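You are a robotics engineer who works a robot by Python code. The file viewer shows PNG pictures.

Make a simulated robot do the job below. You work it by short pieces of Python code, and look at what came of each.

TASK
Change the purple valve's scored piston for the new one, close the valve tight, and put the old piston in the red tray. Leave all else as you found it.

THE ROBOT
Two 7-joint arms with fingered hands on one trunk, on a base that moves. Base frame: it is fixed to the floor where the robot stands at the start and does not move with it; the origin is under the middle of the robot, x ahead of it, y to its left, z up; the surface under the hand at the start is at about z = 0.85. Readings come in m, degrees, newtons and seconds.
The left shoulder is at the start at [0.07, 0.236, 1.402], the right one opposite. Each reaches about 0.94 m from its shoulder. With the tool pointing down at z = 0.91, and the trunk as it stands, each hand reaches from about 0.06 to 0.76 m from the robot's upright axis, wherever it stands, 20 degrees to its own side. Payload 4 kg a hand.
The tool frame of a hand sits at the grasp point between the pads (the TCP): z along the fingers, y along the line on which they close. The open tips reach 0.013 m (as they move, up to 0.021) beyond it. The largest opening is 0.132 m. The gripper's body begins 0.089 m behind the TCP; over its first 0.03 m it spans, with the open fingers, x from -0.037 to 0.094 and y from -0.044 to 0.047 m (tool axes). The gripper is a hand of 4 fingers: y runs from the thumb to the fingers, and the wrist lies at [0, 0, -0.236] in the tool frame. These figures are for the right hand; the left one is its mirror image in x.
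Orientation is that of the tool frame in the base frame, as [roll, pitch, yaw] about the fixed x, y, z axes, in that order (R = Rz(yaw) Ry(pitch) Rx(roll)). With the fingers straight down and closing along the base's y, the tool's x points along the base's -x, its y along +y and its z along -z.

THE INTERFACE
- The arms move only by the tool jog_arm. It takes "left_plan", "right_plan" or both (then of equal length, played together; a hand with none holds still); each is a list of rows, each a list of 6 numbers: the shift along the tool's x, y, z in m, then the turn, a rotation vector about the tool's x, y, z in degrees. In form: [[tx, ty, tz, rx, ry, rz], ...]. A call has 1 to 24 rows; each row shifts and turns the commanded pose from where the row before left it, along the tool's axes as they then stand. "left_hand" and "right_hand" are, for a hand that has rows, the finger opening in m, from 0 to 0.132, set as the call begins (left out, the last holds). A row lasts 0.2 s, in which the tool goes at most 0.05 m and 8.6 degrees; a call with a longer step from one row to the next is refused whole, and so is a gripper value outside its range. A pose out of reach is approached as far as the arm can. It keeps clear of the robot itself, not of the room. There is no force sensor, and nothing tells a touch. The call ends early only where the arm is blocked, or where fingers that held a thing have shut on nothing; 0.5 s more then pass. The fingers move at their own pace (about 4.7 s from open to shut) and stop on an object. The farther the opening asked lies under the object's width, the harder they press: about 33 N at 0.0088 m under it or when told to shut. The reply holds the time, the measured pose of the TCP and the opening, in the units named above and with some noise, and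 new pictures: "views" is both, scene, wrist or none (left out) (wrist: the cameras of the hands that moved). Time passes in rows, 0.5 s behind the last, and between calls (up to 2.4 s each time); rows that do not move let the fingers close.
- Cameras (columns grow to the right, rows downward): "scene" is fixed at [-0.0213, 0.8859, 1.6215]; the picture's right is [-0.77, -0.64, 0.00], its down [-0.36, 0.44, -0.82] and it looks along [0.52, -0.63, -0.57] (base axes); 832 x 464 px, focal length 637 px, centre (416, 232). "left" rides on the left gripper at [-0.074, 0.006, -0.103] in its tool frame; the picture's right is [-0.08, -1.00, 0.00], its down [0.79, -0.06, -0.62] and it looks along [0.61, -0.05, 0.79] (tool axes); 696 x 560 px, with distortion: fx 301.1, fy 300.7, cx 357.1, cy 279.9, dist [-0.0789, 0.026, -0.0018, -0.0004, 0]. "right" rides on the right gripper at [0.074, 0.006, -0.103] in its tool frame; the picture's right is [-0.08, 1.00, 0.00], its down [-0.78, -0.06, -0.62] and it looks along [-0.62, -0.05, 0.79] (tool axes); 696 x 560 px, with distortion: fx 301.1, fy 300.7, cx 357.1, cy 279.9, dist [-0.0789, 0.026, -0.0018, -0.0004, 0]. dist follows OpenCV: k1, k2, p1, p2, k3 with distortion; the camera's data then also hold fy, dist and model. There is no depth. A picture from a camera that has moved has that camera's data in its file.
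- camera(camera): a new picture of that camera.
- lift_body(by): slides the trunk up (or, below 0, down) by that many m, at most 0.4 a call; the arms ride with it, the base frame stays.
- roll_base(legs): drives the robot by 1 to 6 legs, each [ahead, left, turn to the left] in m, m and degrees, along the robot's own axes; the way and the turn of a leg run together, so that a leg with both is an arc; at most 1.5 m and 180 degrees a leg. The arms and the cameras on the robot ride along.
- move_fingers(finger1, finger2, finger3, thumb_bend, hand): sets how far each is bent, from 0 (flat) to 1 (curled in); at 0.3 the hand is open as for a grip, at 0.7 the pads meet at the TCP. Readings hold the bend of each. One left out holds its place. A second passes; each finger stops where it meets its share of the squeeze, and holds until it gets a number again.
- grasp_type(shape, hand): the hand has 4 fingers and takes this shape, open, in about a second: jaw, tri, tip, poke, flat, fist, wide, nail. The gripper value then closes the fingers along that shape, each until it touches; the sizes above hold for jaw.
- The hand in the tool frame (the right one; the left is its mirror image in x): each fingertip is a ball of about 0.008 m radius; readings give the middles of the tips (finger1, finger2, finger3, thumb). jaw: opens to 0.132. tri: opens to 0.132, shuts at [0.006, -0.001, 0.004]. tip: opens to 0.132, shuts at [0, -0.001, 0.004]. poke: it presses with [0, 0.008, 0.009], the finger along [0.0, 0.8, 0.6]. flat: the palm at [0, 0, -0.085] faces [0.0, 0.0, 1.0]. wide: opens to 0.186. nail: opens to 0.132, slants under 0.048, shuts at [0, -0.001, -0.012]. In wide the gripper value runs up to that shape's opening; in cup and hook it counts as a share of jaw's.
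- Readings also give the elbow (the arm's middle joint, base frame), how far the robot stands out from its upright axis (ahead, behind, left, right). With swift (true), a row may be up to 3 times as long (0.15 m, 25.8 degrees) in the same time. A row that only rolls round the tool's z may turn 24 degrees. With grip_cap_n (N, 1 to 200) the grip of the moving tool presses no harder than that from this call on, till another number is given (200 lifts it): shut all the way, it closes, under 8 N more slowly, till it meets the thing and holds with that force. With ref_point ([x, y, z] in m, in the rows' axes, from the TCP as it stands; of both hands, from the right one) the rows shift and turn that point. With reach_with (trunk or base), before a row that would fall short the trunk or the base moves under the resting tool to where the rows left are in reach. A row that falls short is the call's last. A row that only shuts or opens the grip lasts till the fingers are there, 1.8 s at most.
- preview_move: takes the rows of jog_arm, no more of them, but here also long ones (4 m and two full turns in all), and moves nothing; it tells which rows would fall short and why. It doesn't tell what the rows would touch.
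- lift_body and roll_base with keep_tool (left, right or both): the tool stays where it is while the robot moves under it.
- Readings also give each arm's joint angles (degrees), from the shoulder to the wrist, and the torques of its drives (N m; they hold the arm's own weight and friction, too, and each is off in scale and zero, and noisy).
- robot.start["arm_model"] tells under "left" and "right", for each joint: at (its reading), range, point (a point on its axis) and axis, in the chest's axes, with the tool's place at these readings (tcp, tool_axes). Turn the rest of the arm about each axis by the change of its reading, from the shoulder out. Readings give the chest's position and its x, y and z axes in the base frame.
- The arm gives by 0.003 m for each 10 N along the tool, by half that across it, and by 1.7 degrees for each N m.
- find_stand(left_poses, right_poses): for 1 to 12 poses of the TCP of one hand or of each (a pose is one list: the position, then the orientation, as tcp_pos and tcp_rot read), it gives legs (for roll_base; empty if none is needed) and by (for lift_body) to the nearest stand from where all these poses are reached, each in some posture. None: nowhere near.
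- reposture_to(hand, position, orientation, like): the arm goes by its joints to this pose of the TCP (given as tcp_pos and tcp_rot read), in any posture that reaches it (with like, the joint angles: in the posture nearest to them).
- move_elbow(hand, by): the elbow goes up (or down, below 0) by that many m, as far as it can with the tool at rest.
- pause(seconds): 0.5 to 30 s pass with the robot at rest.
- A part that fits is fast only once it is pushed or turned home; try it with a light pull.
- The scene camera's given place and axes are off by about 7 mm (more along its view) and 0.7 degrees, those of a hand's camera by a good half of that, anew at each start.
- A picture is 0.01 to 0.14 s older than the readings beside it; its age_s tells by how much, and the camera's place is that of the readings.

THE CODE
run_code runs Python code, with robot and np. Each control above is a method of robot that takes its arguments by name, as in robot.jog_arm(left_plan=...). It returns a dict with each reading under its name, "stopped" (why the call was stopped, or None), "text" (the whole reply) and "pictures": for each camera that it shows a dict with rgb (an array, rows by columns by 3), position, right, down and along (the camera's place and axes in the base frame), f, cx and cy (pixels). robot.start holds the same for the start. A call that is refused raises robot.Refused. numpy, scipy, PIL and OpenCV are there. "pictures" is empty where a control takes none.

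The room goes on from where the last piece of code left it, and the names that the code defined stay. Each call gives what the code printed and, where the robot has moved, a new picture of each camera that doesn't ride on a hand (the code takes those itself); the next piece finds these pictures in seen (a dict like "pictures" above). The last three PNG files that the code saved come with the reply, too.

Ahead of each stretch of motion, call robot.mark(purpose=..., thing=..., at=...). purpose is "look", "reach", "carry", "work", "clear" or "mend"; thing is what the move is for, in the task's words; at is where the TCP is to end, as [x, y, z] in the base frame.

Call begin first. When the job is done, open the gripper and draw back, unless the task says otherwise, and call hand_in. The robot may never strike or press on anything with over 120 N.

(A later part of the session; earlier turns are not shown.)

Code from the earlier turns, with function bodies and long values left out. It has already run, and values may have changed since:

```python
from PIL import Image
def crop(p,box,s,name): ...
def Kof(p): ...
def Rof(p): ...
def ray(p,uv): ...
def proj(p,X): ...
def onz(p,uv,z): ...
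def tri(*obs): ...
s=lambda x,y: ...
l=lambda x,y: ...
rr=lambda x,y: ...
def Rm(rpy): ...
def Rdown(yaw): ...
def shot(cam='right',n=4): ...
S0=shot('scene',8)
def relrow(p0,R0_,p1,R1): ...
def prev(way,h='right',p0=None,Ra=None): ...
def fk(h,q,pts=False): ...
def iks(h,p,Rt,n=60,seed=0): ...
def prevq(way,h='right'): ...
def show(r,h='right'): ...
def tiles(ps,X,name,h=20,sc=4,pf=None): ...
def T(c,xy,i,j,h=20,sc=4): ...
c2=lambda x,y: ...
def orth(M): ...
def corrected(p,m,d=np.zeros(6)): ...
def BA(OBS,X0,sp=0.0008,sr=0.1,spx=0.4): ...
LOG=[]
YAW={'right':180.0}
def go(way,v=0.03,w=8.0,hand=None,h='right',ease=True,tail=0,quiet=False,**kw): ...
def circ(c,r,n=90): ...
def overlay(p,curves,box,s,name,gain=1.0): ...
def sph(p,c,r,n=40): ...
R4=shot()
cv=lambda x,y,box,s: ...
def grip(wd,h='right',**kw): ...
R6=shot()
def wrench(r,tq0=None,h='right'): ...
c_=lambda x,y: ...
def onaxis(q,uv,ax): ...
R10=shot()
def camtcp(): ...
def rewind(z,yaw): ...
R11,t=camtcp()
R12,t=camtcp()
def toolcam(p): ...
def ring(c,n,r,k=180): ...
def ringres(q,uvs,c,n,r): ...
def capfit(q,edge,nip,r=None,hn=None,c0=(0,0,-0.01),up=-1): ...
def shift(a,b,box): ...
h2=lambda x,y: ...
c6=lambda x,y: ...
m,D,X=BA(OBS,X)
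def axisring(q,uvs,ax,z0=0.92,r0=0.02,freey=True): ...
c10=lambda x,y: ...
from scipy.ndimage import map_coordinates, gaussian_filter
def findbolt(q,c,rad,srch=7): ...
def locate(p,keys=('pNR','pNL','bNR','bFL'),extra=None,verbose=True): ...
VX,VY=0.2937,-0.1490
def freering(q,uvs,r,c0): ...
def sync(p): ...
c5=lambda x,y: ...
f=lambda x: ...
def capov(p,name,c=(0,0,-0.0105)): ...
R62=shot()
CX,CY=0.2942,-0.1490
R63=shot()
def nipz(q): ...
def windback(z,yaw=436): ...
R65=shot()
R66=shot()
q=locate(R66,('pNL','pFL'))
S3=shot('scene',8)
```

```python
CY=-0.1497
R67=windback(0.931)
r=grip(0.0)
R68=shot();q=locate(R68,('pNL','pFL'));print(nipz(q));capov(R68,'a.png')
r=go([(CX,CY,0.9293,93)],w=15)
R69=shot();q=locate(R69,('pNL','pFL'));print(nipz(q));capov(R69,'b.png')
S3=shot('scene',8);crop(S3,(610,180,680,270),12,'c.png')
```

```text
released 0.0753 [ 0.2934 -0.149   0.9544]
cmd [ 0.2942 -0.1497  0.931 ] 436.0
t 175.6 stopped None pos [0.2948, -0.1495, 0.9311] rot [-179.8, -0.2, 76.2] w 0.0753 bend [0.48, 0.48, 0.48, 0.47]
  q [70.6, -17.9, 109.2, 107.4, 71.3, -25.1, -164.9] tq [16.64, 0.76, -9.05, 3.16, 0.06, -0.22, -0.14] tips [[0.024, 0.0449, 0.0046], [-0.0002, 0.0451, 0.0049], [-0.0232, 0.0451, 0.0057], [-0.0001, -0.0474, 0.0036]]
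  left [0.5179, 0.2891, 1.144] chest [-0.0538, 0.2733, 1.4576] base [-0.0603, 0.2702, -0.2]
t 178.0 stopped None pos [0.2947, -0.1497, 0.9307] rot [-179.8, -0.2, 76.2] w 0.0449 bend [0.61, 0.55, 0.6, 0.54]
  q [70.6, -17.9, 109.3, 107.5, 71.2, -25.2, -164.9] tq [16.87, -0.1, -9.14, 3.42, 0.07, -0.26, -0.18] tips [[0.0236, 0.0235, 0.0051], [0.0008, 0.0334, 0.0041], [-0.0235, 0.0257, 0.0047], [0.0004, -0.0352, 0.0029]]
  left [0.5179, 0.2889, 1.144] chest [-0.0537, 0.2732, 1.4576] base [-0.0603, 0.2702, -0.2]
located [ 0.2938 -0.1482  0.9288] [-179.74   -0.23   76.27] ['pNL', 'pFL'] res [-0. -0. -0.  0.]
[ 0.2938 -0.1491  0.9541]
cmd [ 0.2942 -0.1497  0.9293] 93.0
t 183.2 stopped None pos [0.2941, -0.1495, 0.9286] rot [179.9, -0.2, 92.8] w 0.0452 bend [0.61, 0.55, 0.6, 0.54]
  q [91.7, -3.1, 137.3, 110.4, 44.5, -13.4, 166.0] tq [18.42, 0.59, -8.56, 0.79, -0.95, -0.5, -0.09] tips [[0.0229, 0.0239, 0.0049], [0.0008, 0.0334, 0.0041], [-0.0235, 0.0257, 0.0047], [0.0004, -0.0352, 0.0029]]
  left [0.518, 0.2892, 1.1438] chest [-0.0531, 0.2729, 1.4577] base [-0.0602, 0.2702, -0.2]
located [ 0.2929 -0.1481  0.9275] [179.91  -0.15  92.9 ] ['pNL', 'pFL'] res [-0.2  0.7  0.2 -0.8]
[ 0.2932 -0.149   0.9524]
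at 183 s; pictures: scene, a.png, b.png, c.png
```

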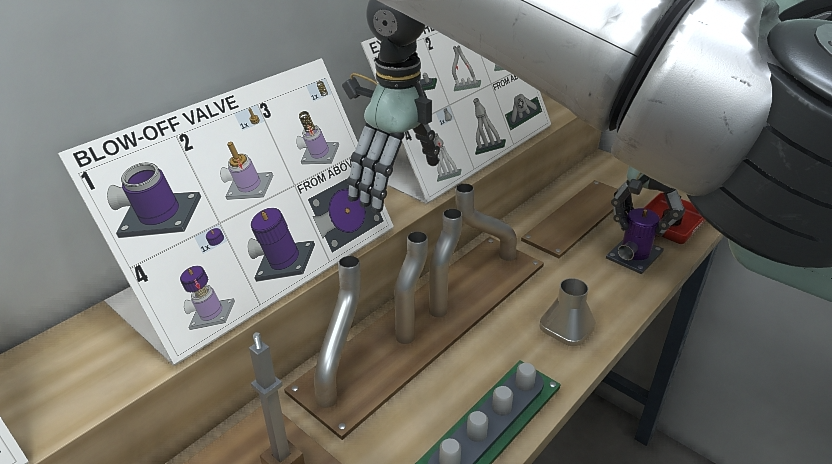

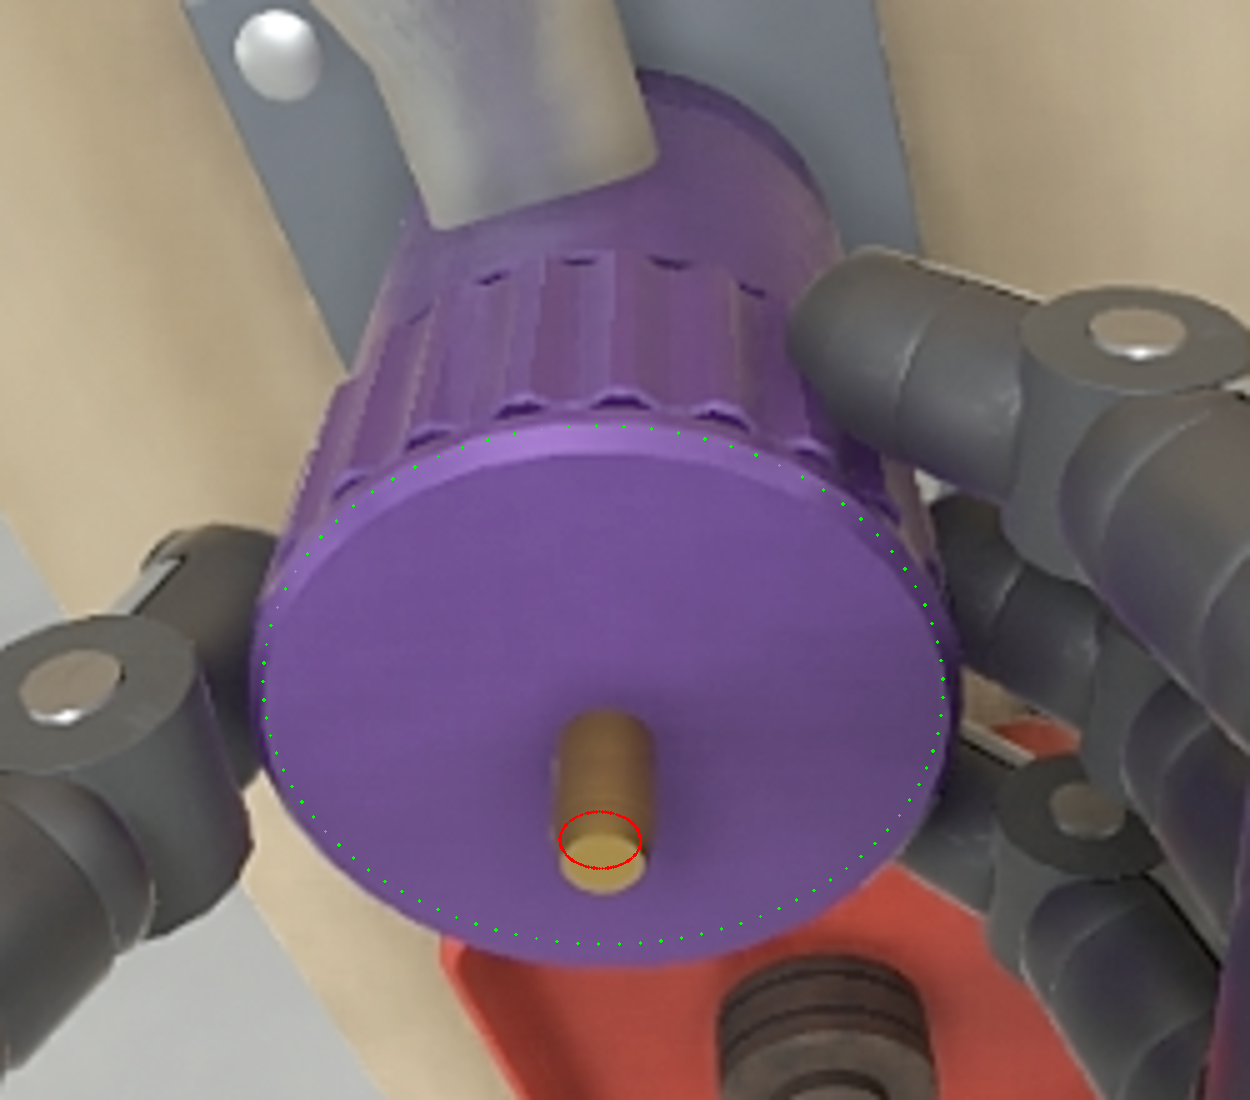

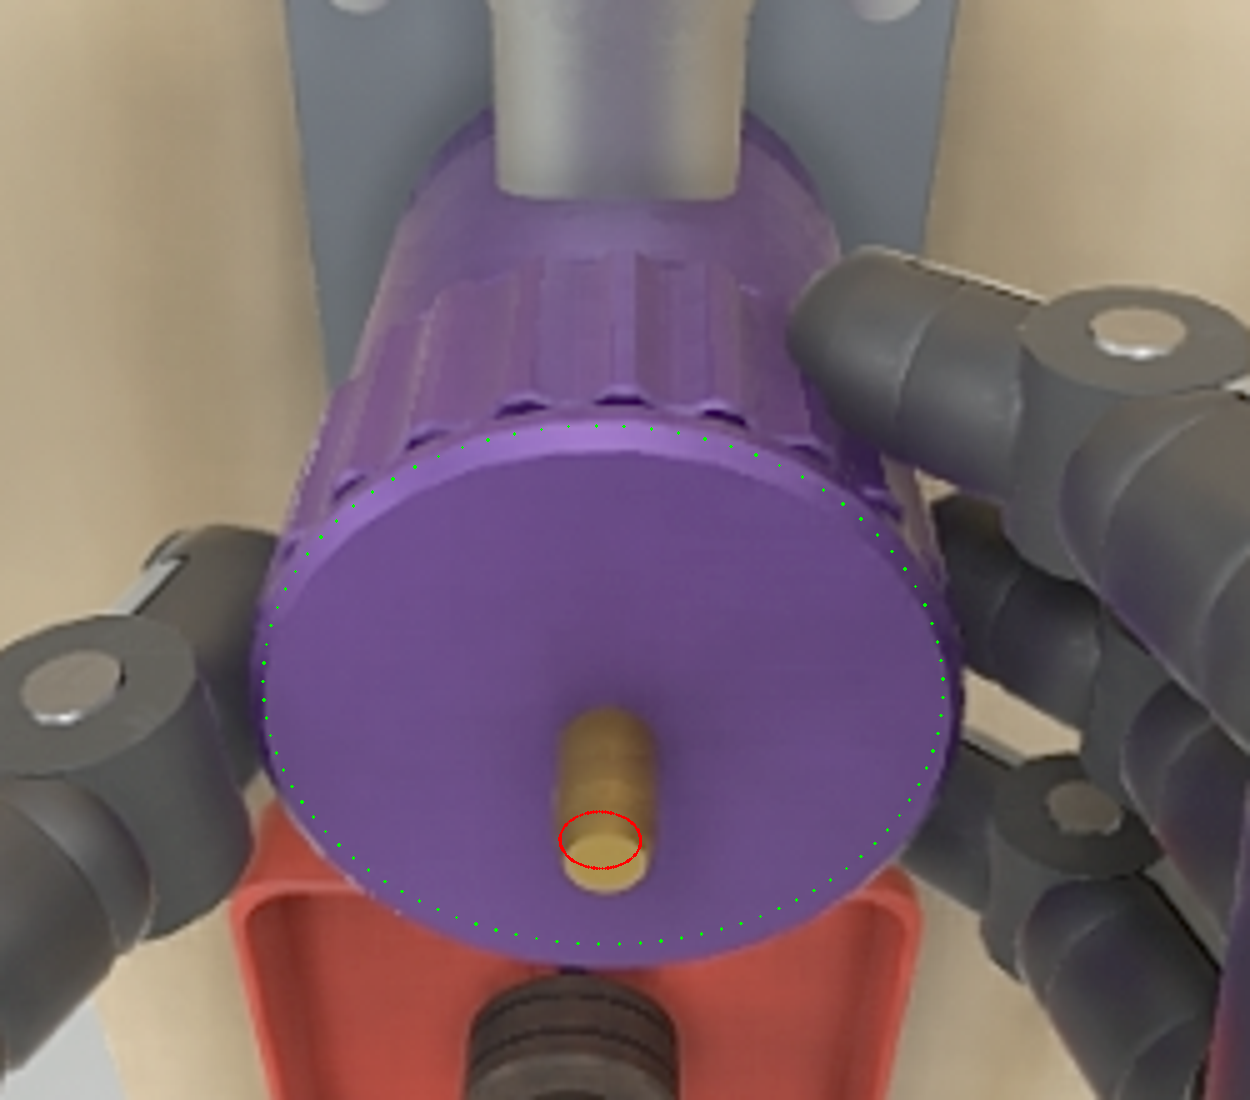

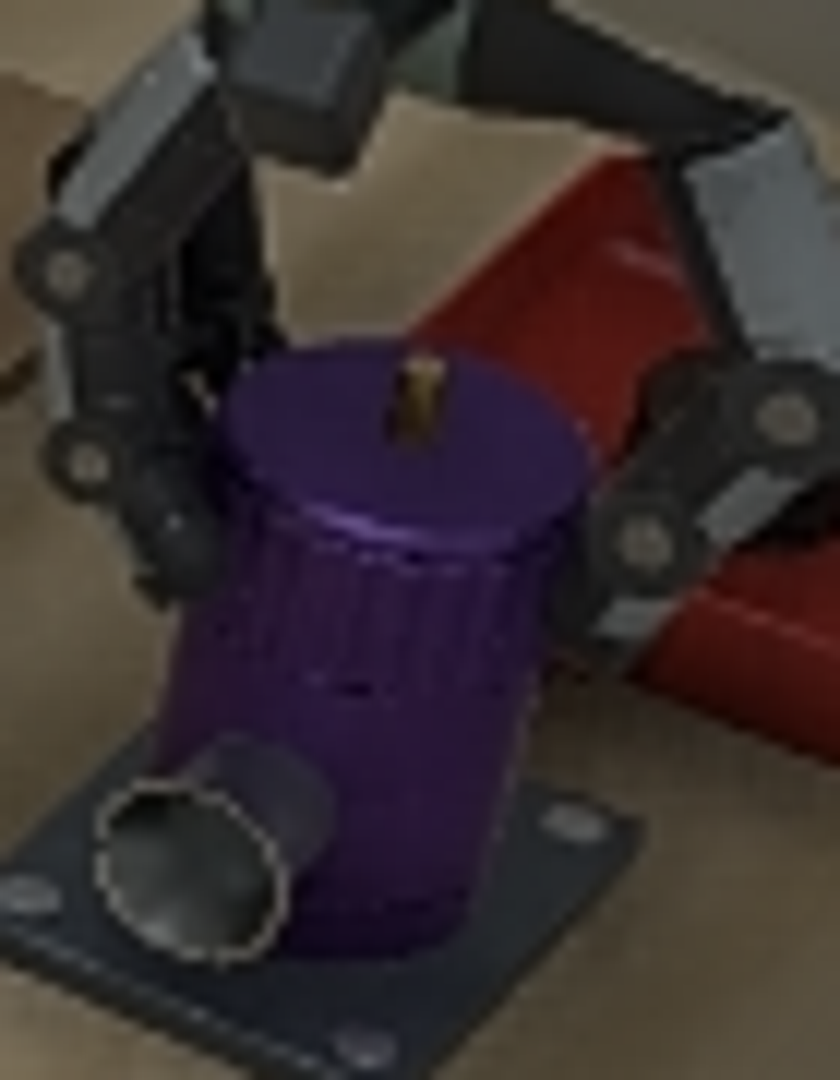

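```python
R70=windback(0.9298,425)
r=grip(0.0)
R71=shot();q=locate(R71,('pNL','pFL'));print(nipz(q));capov(R71,'a.png')
TS=[]
def step(yw,w,z=0.9288):
    r=go([(CX,CY,z,yw)],w=w,quiet=True)
    p=shot(n=3);TS.append(p)
    lag=(r['right_tcp_rot'][2]-yw+180)%360-180
    print(yw,'lag',round(lag,1),'tq',r['right_joint torques'],r['right_tcp_pos'],r['right_width'],r['stopped'])
    return r,lag
for yw,w in ((300,14),(225,10),(200,5),(180,4),(160,4),(140,4)):
    r,lag=step(yw,w,0.9293 if yw==300 else 0.9288)
    if r['stopped'] or lag>1.0 or abs(r['right_joint torques'][6]+0.13)>0.35: break
capov(TS[-1],'b.png')
Image.fromarray(np.vstack([p['rgb'][190:260,270:430] for p in [R71]+TS])).resize((640,280*(1+len(TS))),Image.BICUBIC).save('c.png')
```

```text
released 0.0737 [ 0.2938 -0.149   0.9532]
cmd [ 0.2942 -0.1497  0.9298] 425.0
t 189.2 stopped None pos [0.2927, -0.1498, 0.9276] rot [-179.6, 0.1, 65.4] w 0.0737 bend [0.48, 0.47, 0.48, 0.47]
  q [71.8, -17.5, 111.2, 107.6, 69.3, -24.3, -154.3] tq [16.16, 0.26, -9.0, 3.35, 0.0, -0.28, -0.18] tips [[0.0229, 0.0442, 0.0041], [-0.0002, 0.0452, 0.005], [-0.0233, 0.0446, 0.0047], [0.0004, -0.0461, 0.003]]
  left [0.5178, 0.2892, 1.144] chest [-0.0536, 0.2725, 1.4577] base [-0.0603, 0.2702, -0.2]
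t 191.4 stopped None pos [0.2932, -0.1489, 0.9271] rot [-179.8, 0.1, 65.1] w 0.0457 bend [0.59, 0.54, 0.59, 0.55]
  q [71.8, -17.5, 111.3, 107.6, 69.2, -24.5, -154.1] tq [16.72, -0.05, -8.97, 3.84, -0.04, -0.12, -0.17] tips [[0.0234, 0.0264, 0.0052], [0.0005, 0.0336, 0.0052], [-0.0231, 0.026, 0.0055], [0.0004, -0.0329, 0.0035]]
  left [0.5178, 0.289, 1.144] chest [-0.0535, 0.2722, 1.4576] base [-0.0603, 0.2702, -0.2]
located [ 0.2921 -0.1485  0.9265] [-179.76    0.17   65.03] ['pNL', 'pFL'] res [ 0.1 -0.2 -0.   0.1]
[ 0.2936 -0.149   0.9528]
300 lag 0.2 tq [18.32, 0.47, -9.88, 2.95, -0.83, -0.08, -0.12] [0.2949, -0.1488, 0.9255] 0.0453 None
225 lag 0.2 tq [16.82, -0.61, -7.62, 3.62, 0.04, 0.29, -0.08] [0.2942, -0.1494, 0.9262] 0.0453 None
200 lag 0.9 tq [18.14, -0.9, -7.02, 2.72, 0.47, 0.09, 0.22] [0.2941, -0.1497, 0.9262] 0.0452 None
180 lag 1.6 tq [22.02, -1.78, -7.28, -0.57, 1.12, -1.82, 0.68] [0.2906, -0.1501, 0.9255] 0.0445 None
at 199 s; pictures: scene, a.png, b.png, c.png
```

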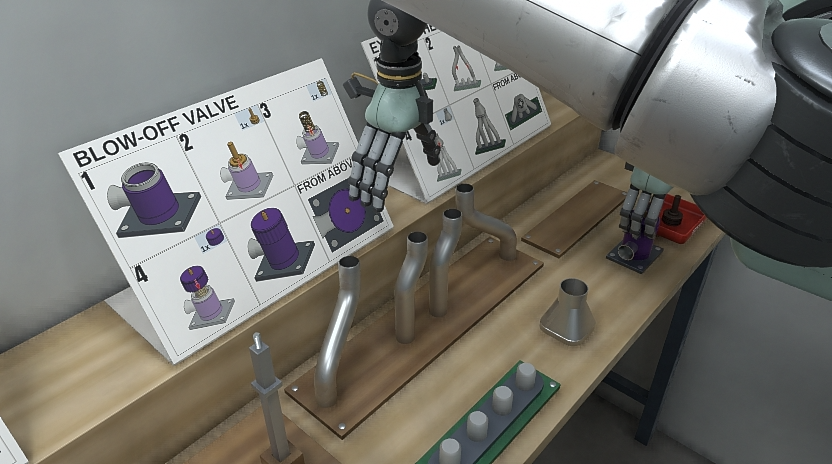

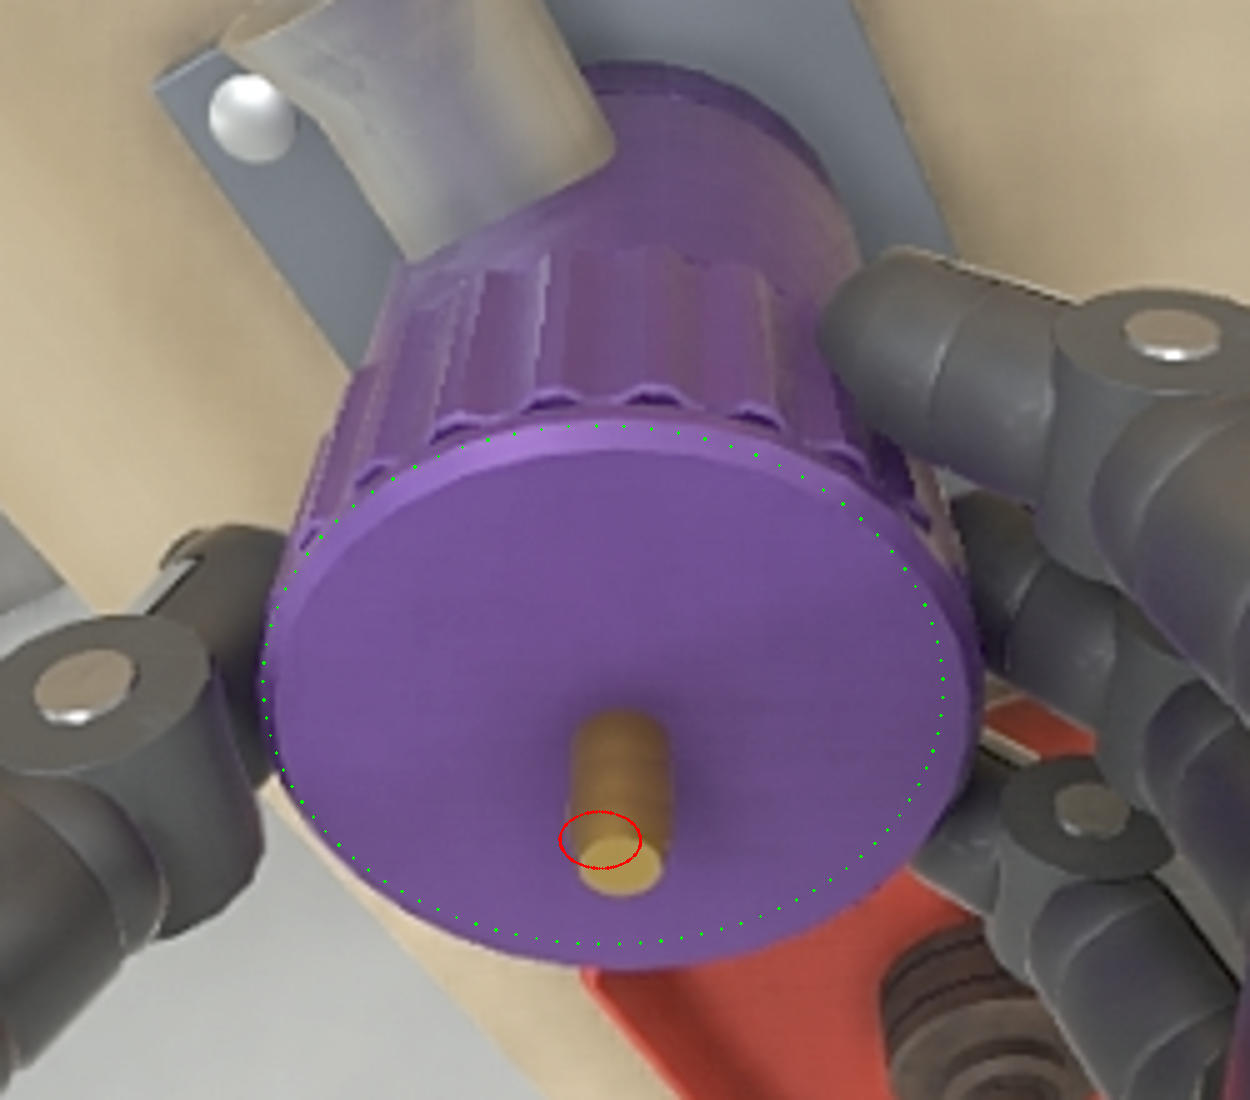

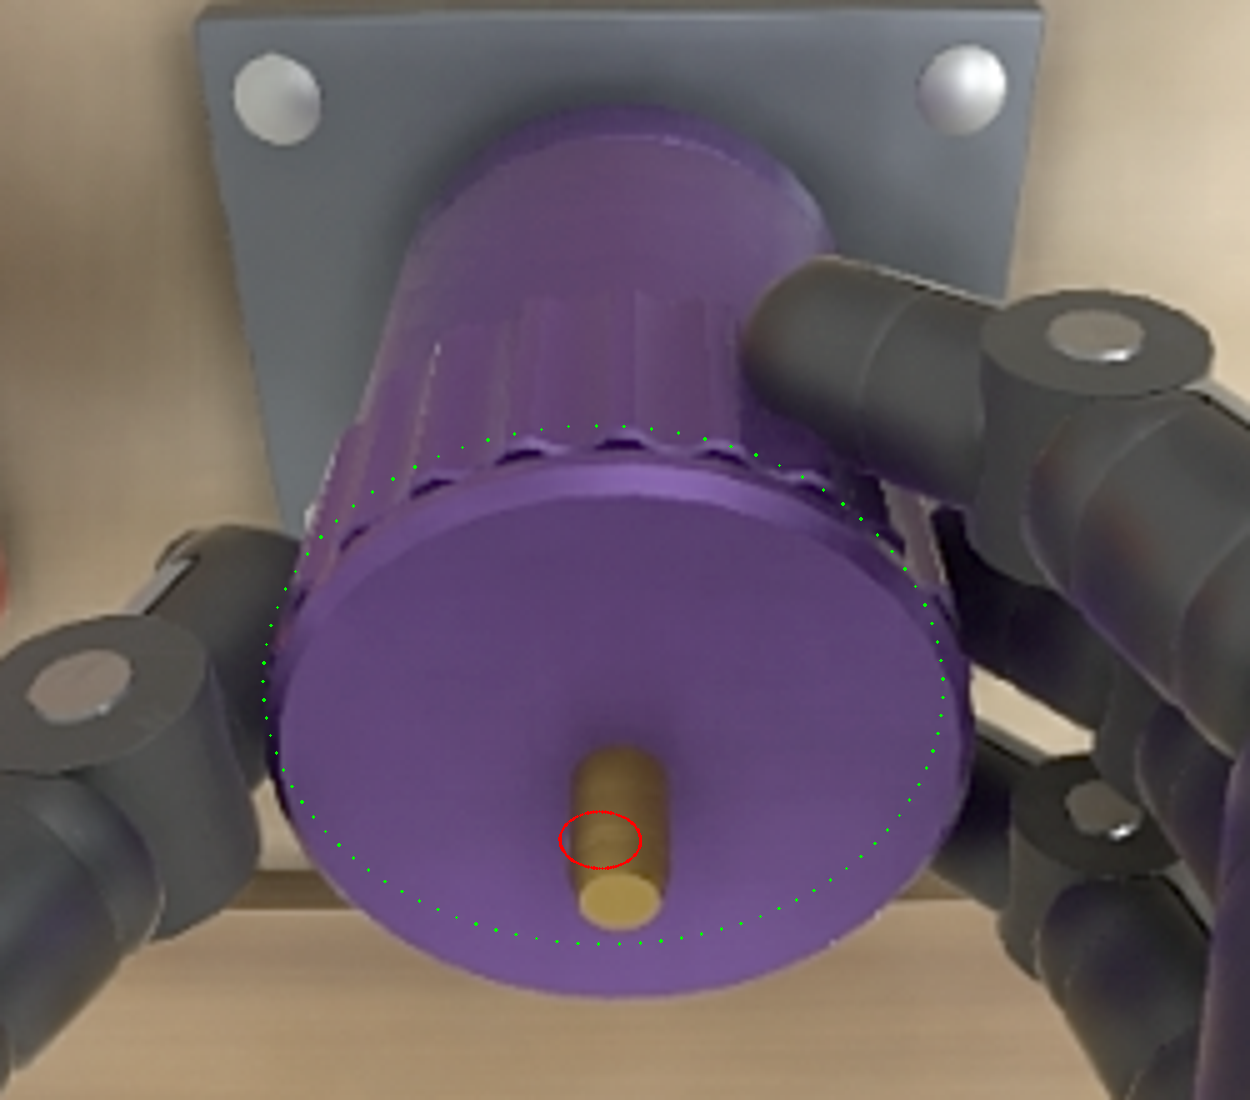

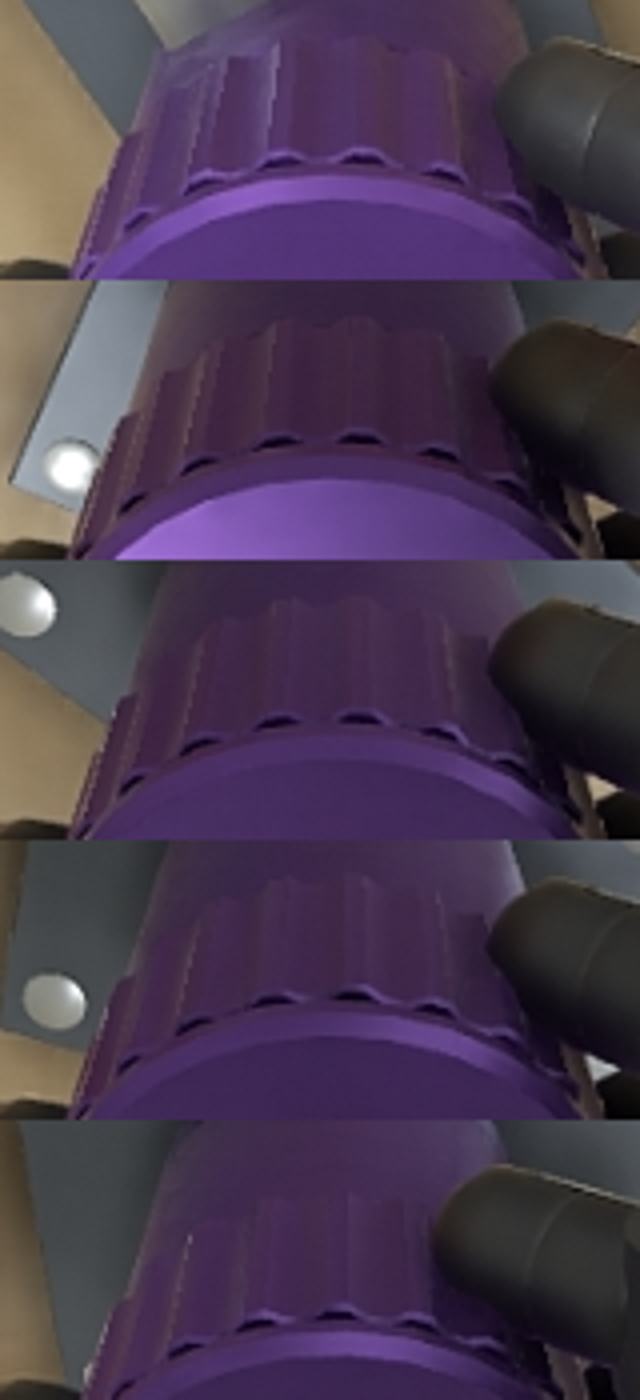

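```python
def ribphase(p,keys):
    q=locate(p,keys,verbose=False);n=nipz(q)
    cam=q['position'][:2]-[VX,VY];a0=np.arctan2(cam[1],cam[0]);a=a0+np.radians(np.arange(-32,13,0.25))*(-1)
    g=q['rgb'].astype(float).mean(2);best=None
    for z in np.arange(0.931,0.9375,0.00025):
        uv=proj(q,np.c_[VX+0.0298*np.cos(a),VY+0.0298*np.sin(a),np.full(len(a),z)])
        v=map_coordinates(g,[uv[:,1],uv[:,0]],order=1);c=(-(v-v.mean())*np.exp(24j*a)).mean()
        if best is None or np.percentile(v,15)<best[0]: best=(np.percentile(v,15),abs(c),np.degrees(np.angle(c))/24%15,z)
    return np.round(best,4),n
print('start',ribphase(R4,('pNL','pFL')))
for p in TS[1:]: print(ribphase(p,('pNR','pNL')))
r,lag=step(172.5,2.5)
print(ribphase(TS[-1],('pNR','pNL')));capov(TS[-1],'b.png')
```

```text
start (array([43.5535, 16.1447, 14.3254,  0.937 ]), array([ 0.2937, -0.149 ,  0.9521]))
(array([21.7718, 10.9403,  5.1905,  0.9372]), array([ 0.2936, -0.1488,  0.9528]))
(array([19.3013, 13.2112, 13.2257,  0.9365]), array([ 0.2937, -0.1491,  0.9519]))
(array([21.7519, 14.3687, 11.6633,  0.9357]), array([ 0.2937, -0.1491,  0.9512]))
172.5 lag 2.2 tq [22.6, -1.36, -7.56, -0.93, 1.16, -1.96, 1.01] [0.2887, -0.1498, 0.9248] 0.0441 None
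(array([24.5685, 15.459 , 12.5054,  0.9355]), array([ 0.2936, -0.1498,  0.9511]))
at 200 s; pictures: scene, b.png
```

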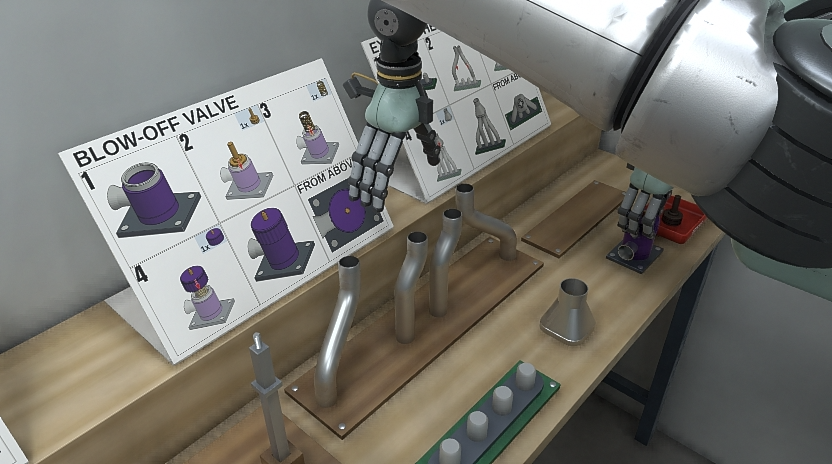

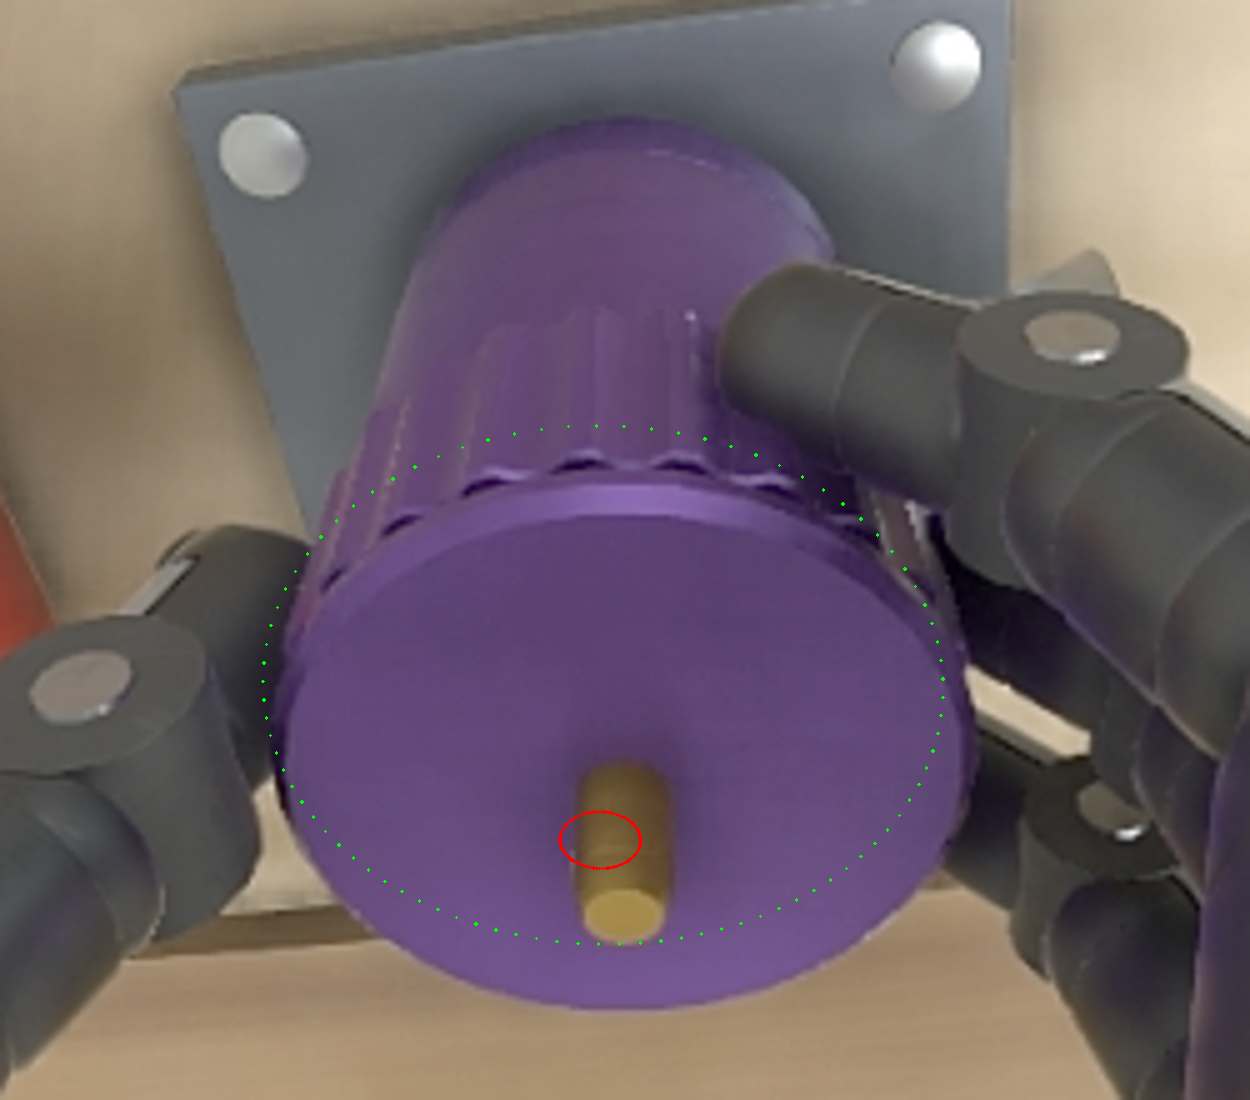

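```python
robot.mark(purpose='clear',thing="purple valve's cap",at=[0.28,-0.16,1.05])
r=grip(0.088)
R72=shot(n=6);print(ribphase(R72,('pNR','pNL')));capov(R72,'b.png')
r=go([(CX,CY,0.98,172.5),(0.28,-0.16,1.05,180)],v=0.025,hand=0.132)
R73=shot(n=6);q=locate(R73,('pNR','pNL','bNL','bFL'))
overlay(q,[circ(X['nip'],0.003)],(0,0,696,560),2,'a.png',1.2)
S4=shot('scene',8)
im=np.hstack([S0['rgb'][160:290,580:720],S4['rgb'][160:290,580:720]]);Image.fromarray(im).resize((1680,780),Image.BICUBIC).save('c.png')
print(shift(S0,S4,(620,205,650,245)))
for nm,b in dict(pipe1=(310,250,365,410),pipe2=(392,228,430,345),pipe3=(428,205,465,320),pipe4=(455,180,520,262),coll=(538,275,598,348),tray=(655,225,695,245)).items(): print(nm,shift(S0,S4,b))
```

```text
t 202.4 stopped None pos [0.2919, -0.1495, 0.9258] rot [-180.0, -0.1, 172.7] w 0.0883 bend [0.43, 0.43, 0.43, 0.43]
  q [88.0, -6.8, 132.7, 109.9, 49.3, -15.6, 89.1] tq [16.99, 0.27, -7.83, 2.15, -0.03, -0.16, -0.16] tips [[0.023, 0.0521, 0.0047], [-0.0001, 0.0524, 0.0059], [-0.0229, 0.0519, 0.005], [0.0002, -0.0533, 0.0032]]
  left [0.5169, 0.2887, 1.1441] chest [-0.0534, 0.2728, 1.4582] base [-0.0603, 0.2702, -0.2]
(array([26.1213, 13.0236, 12.289 ,  0.9365]), array([ 0.2936, -0.1492,  0.952 ]))
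cmd [ 0.28 -0.16  1.05] 180.0
t 204.0 stopped None pos [0.2794, -0.1593, 1.0474] rot [-179.8, 0.2, -180.0] w 0.1318 bend [0.3, 0.3, 0.3, 0.27]
  q [101.1, -9.5, 121.5, 124.9, 59.3, -7.4, 69.6] tq [16.5, -0.88, -8.15, 0.55, 0.0, -0.02, -0.11] tips [[0.0231, 0.0738, 0.0049], [0.0, 0.0733, 0.0047], [-0.023, 0.0744, 0.0049], [-0.0003, -0.076, 0.0032]]
  left [0.5168, 0.2889, 1.1442] chest [-0.0537, 0.2731, 1.4582] base [-0.0603, 0.2702, -0.2]
located [ 0.2788 -0.1596  1.0472] [-179.92    0.17  179.88] ['pNR', 'pNL', 'bNL', 'bFL'] res [ 0.5 -0.2 -0.5 -0.3 -0.3  0.5  0.   0.1]
[0.03 0.02]
pipe1 [-0.04 -0.  ]
pipe2 [ 0.05 -0.02]
pipe3 [0.17 0.02]
pipe4 [-0.06  0.07]
coll [-0.01 -0.03]
tray [-0.32  0.24]
at 204 s; pictures: scene, b.png, a.png, c.png
```

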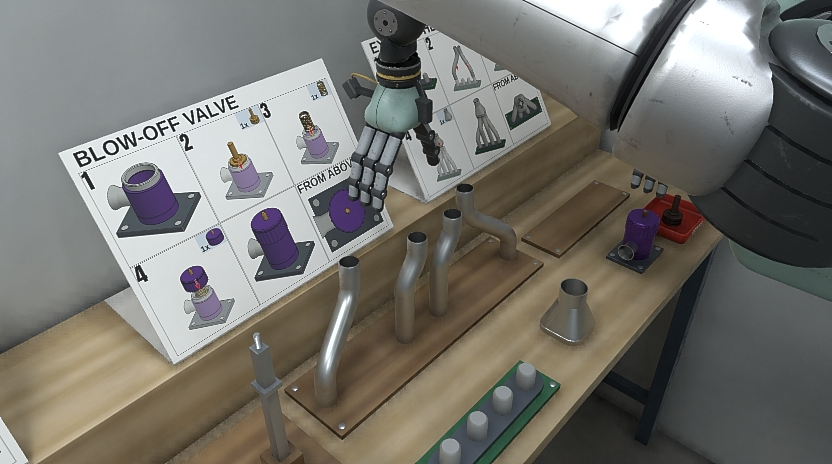

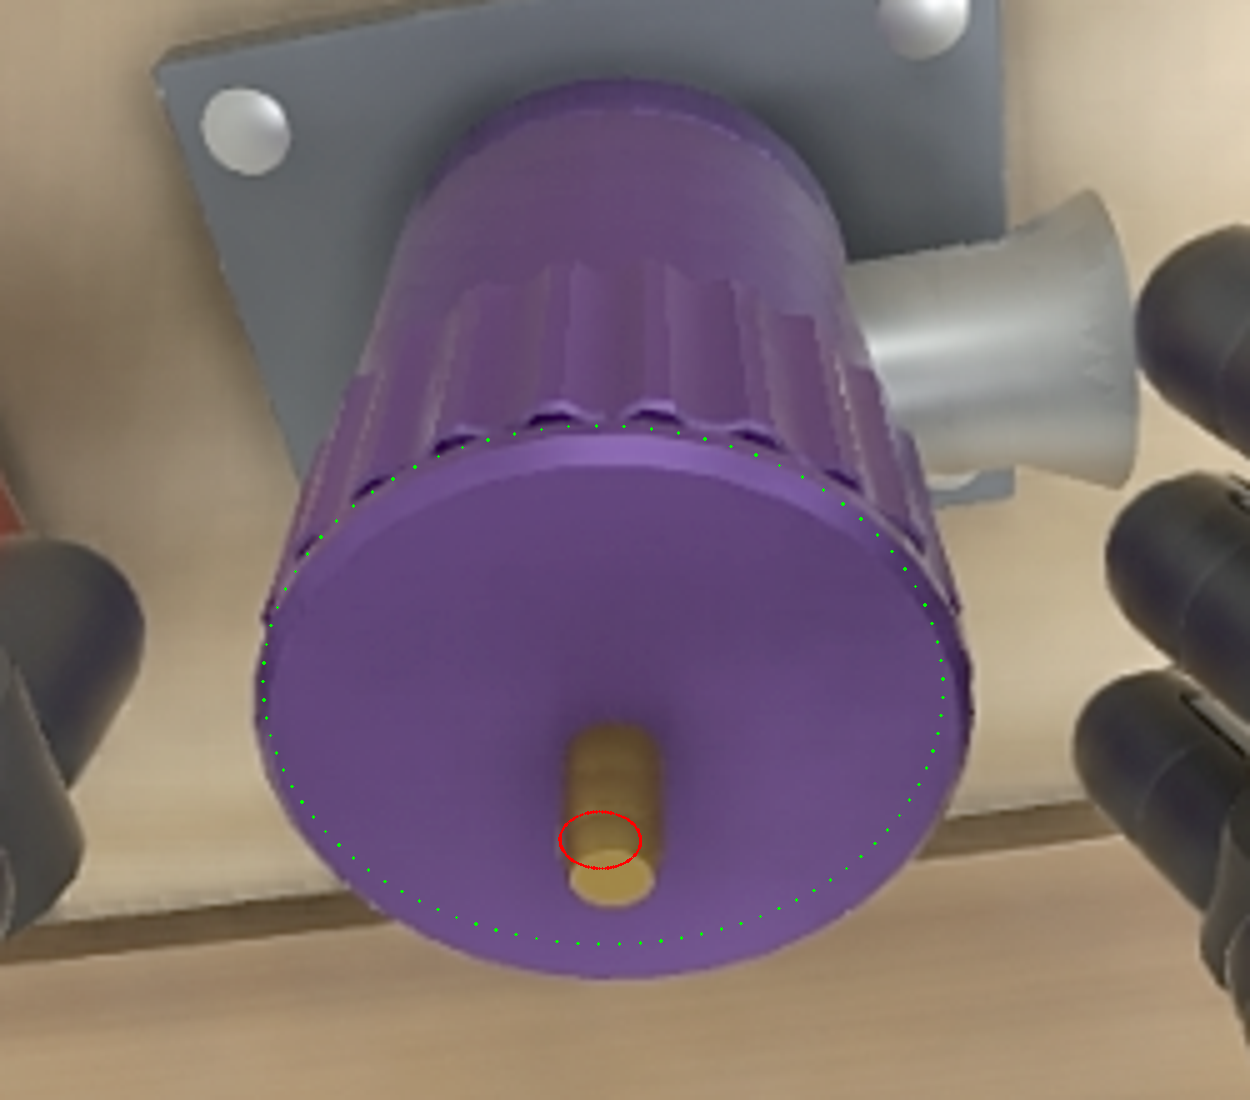

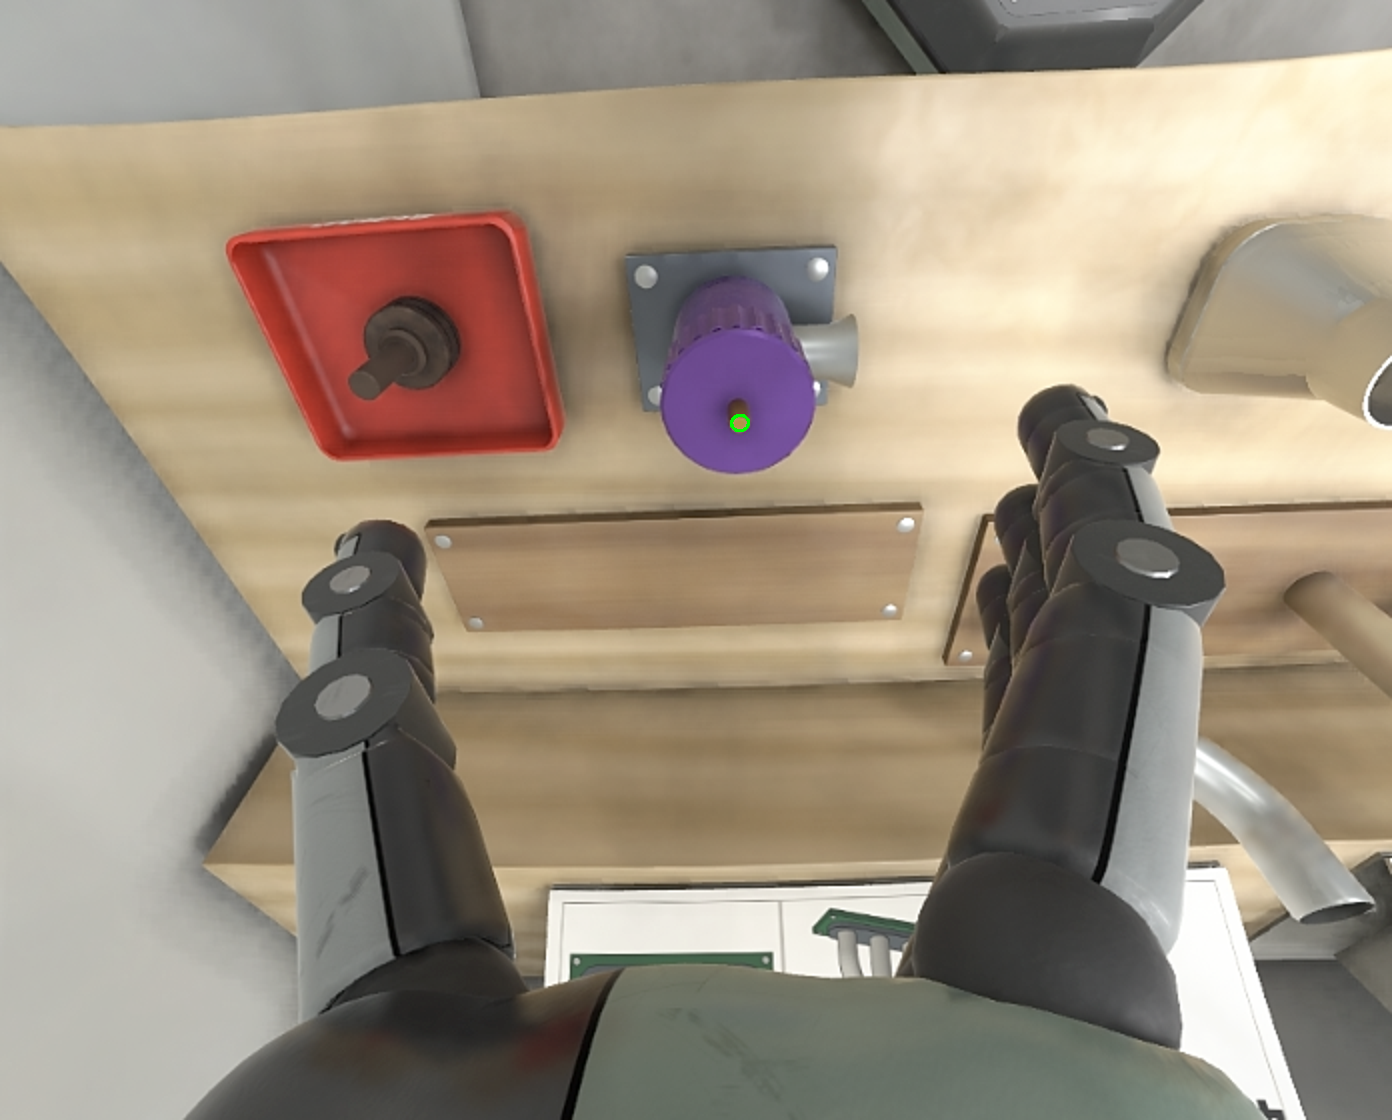

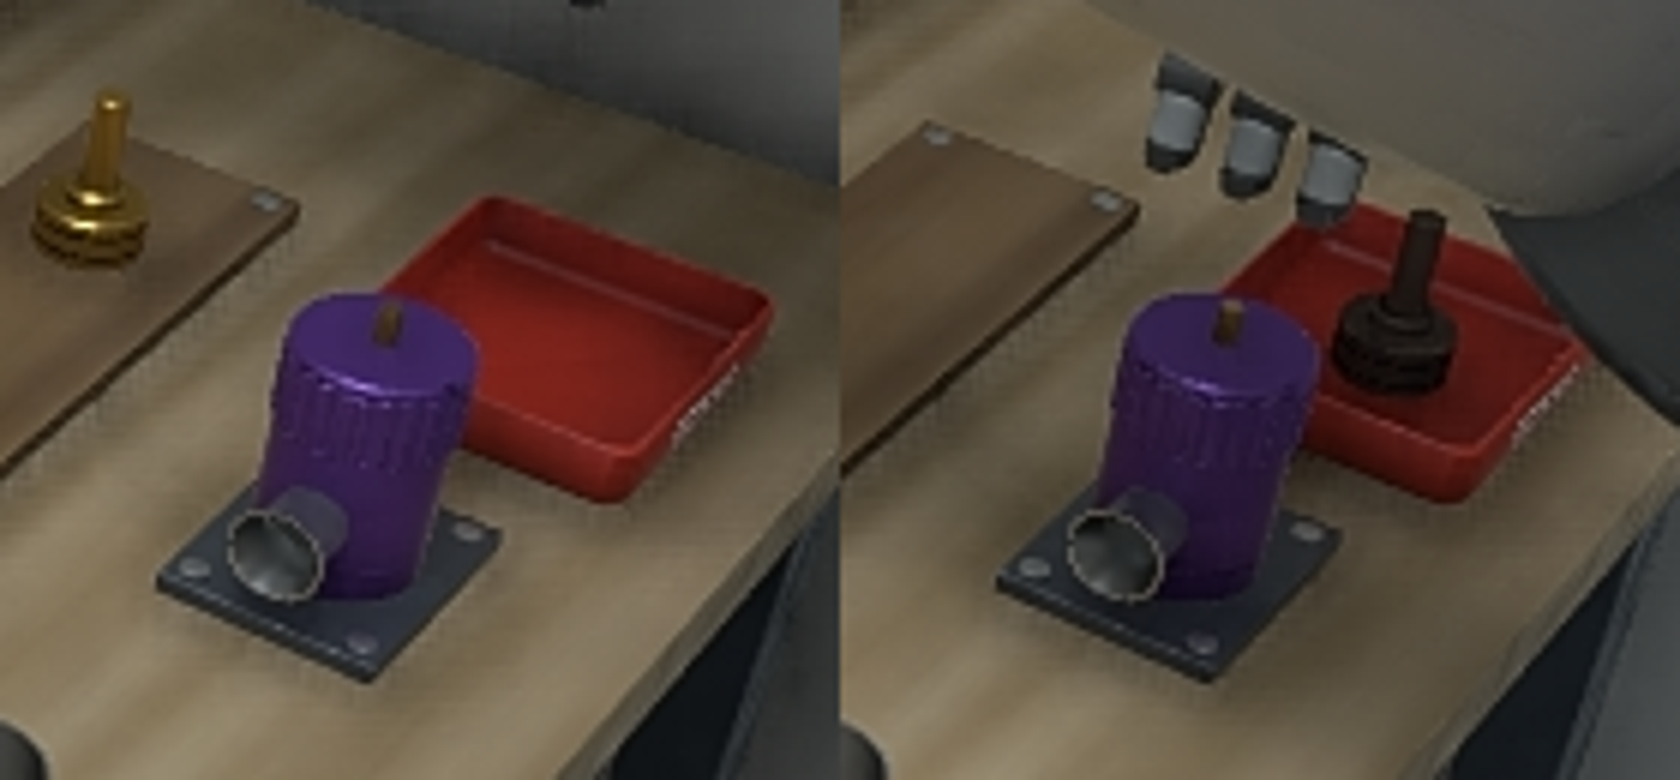

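Request:
hand_in()

```text
Handed in.
```

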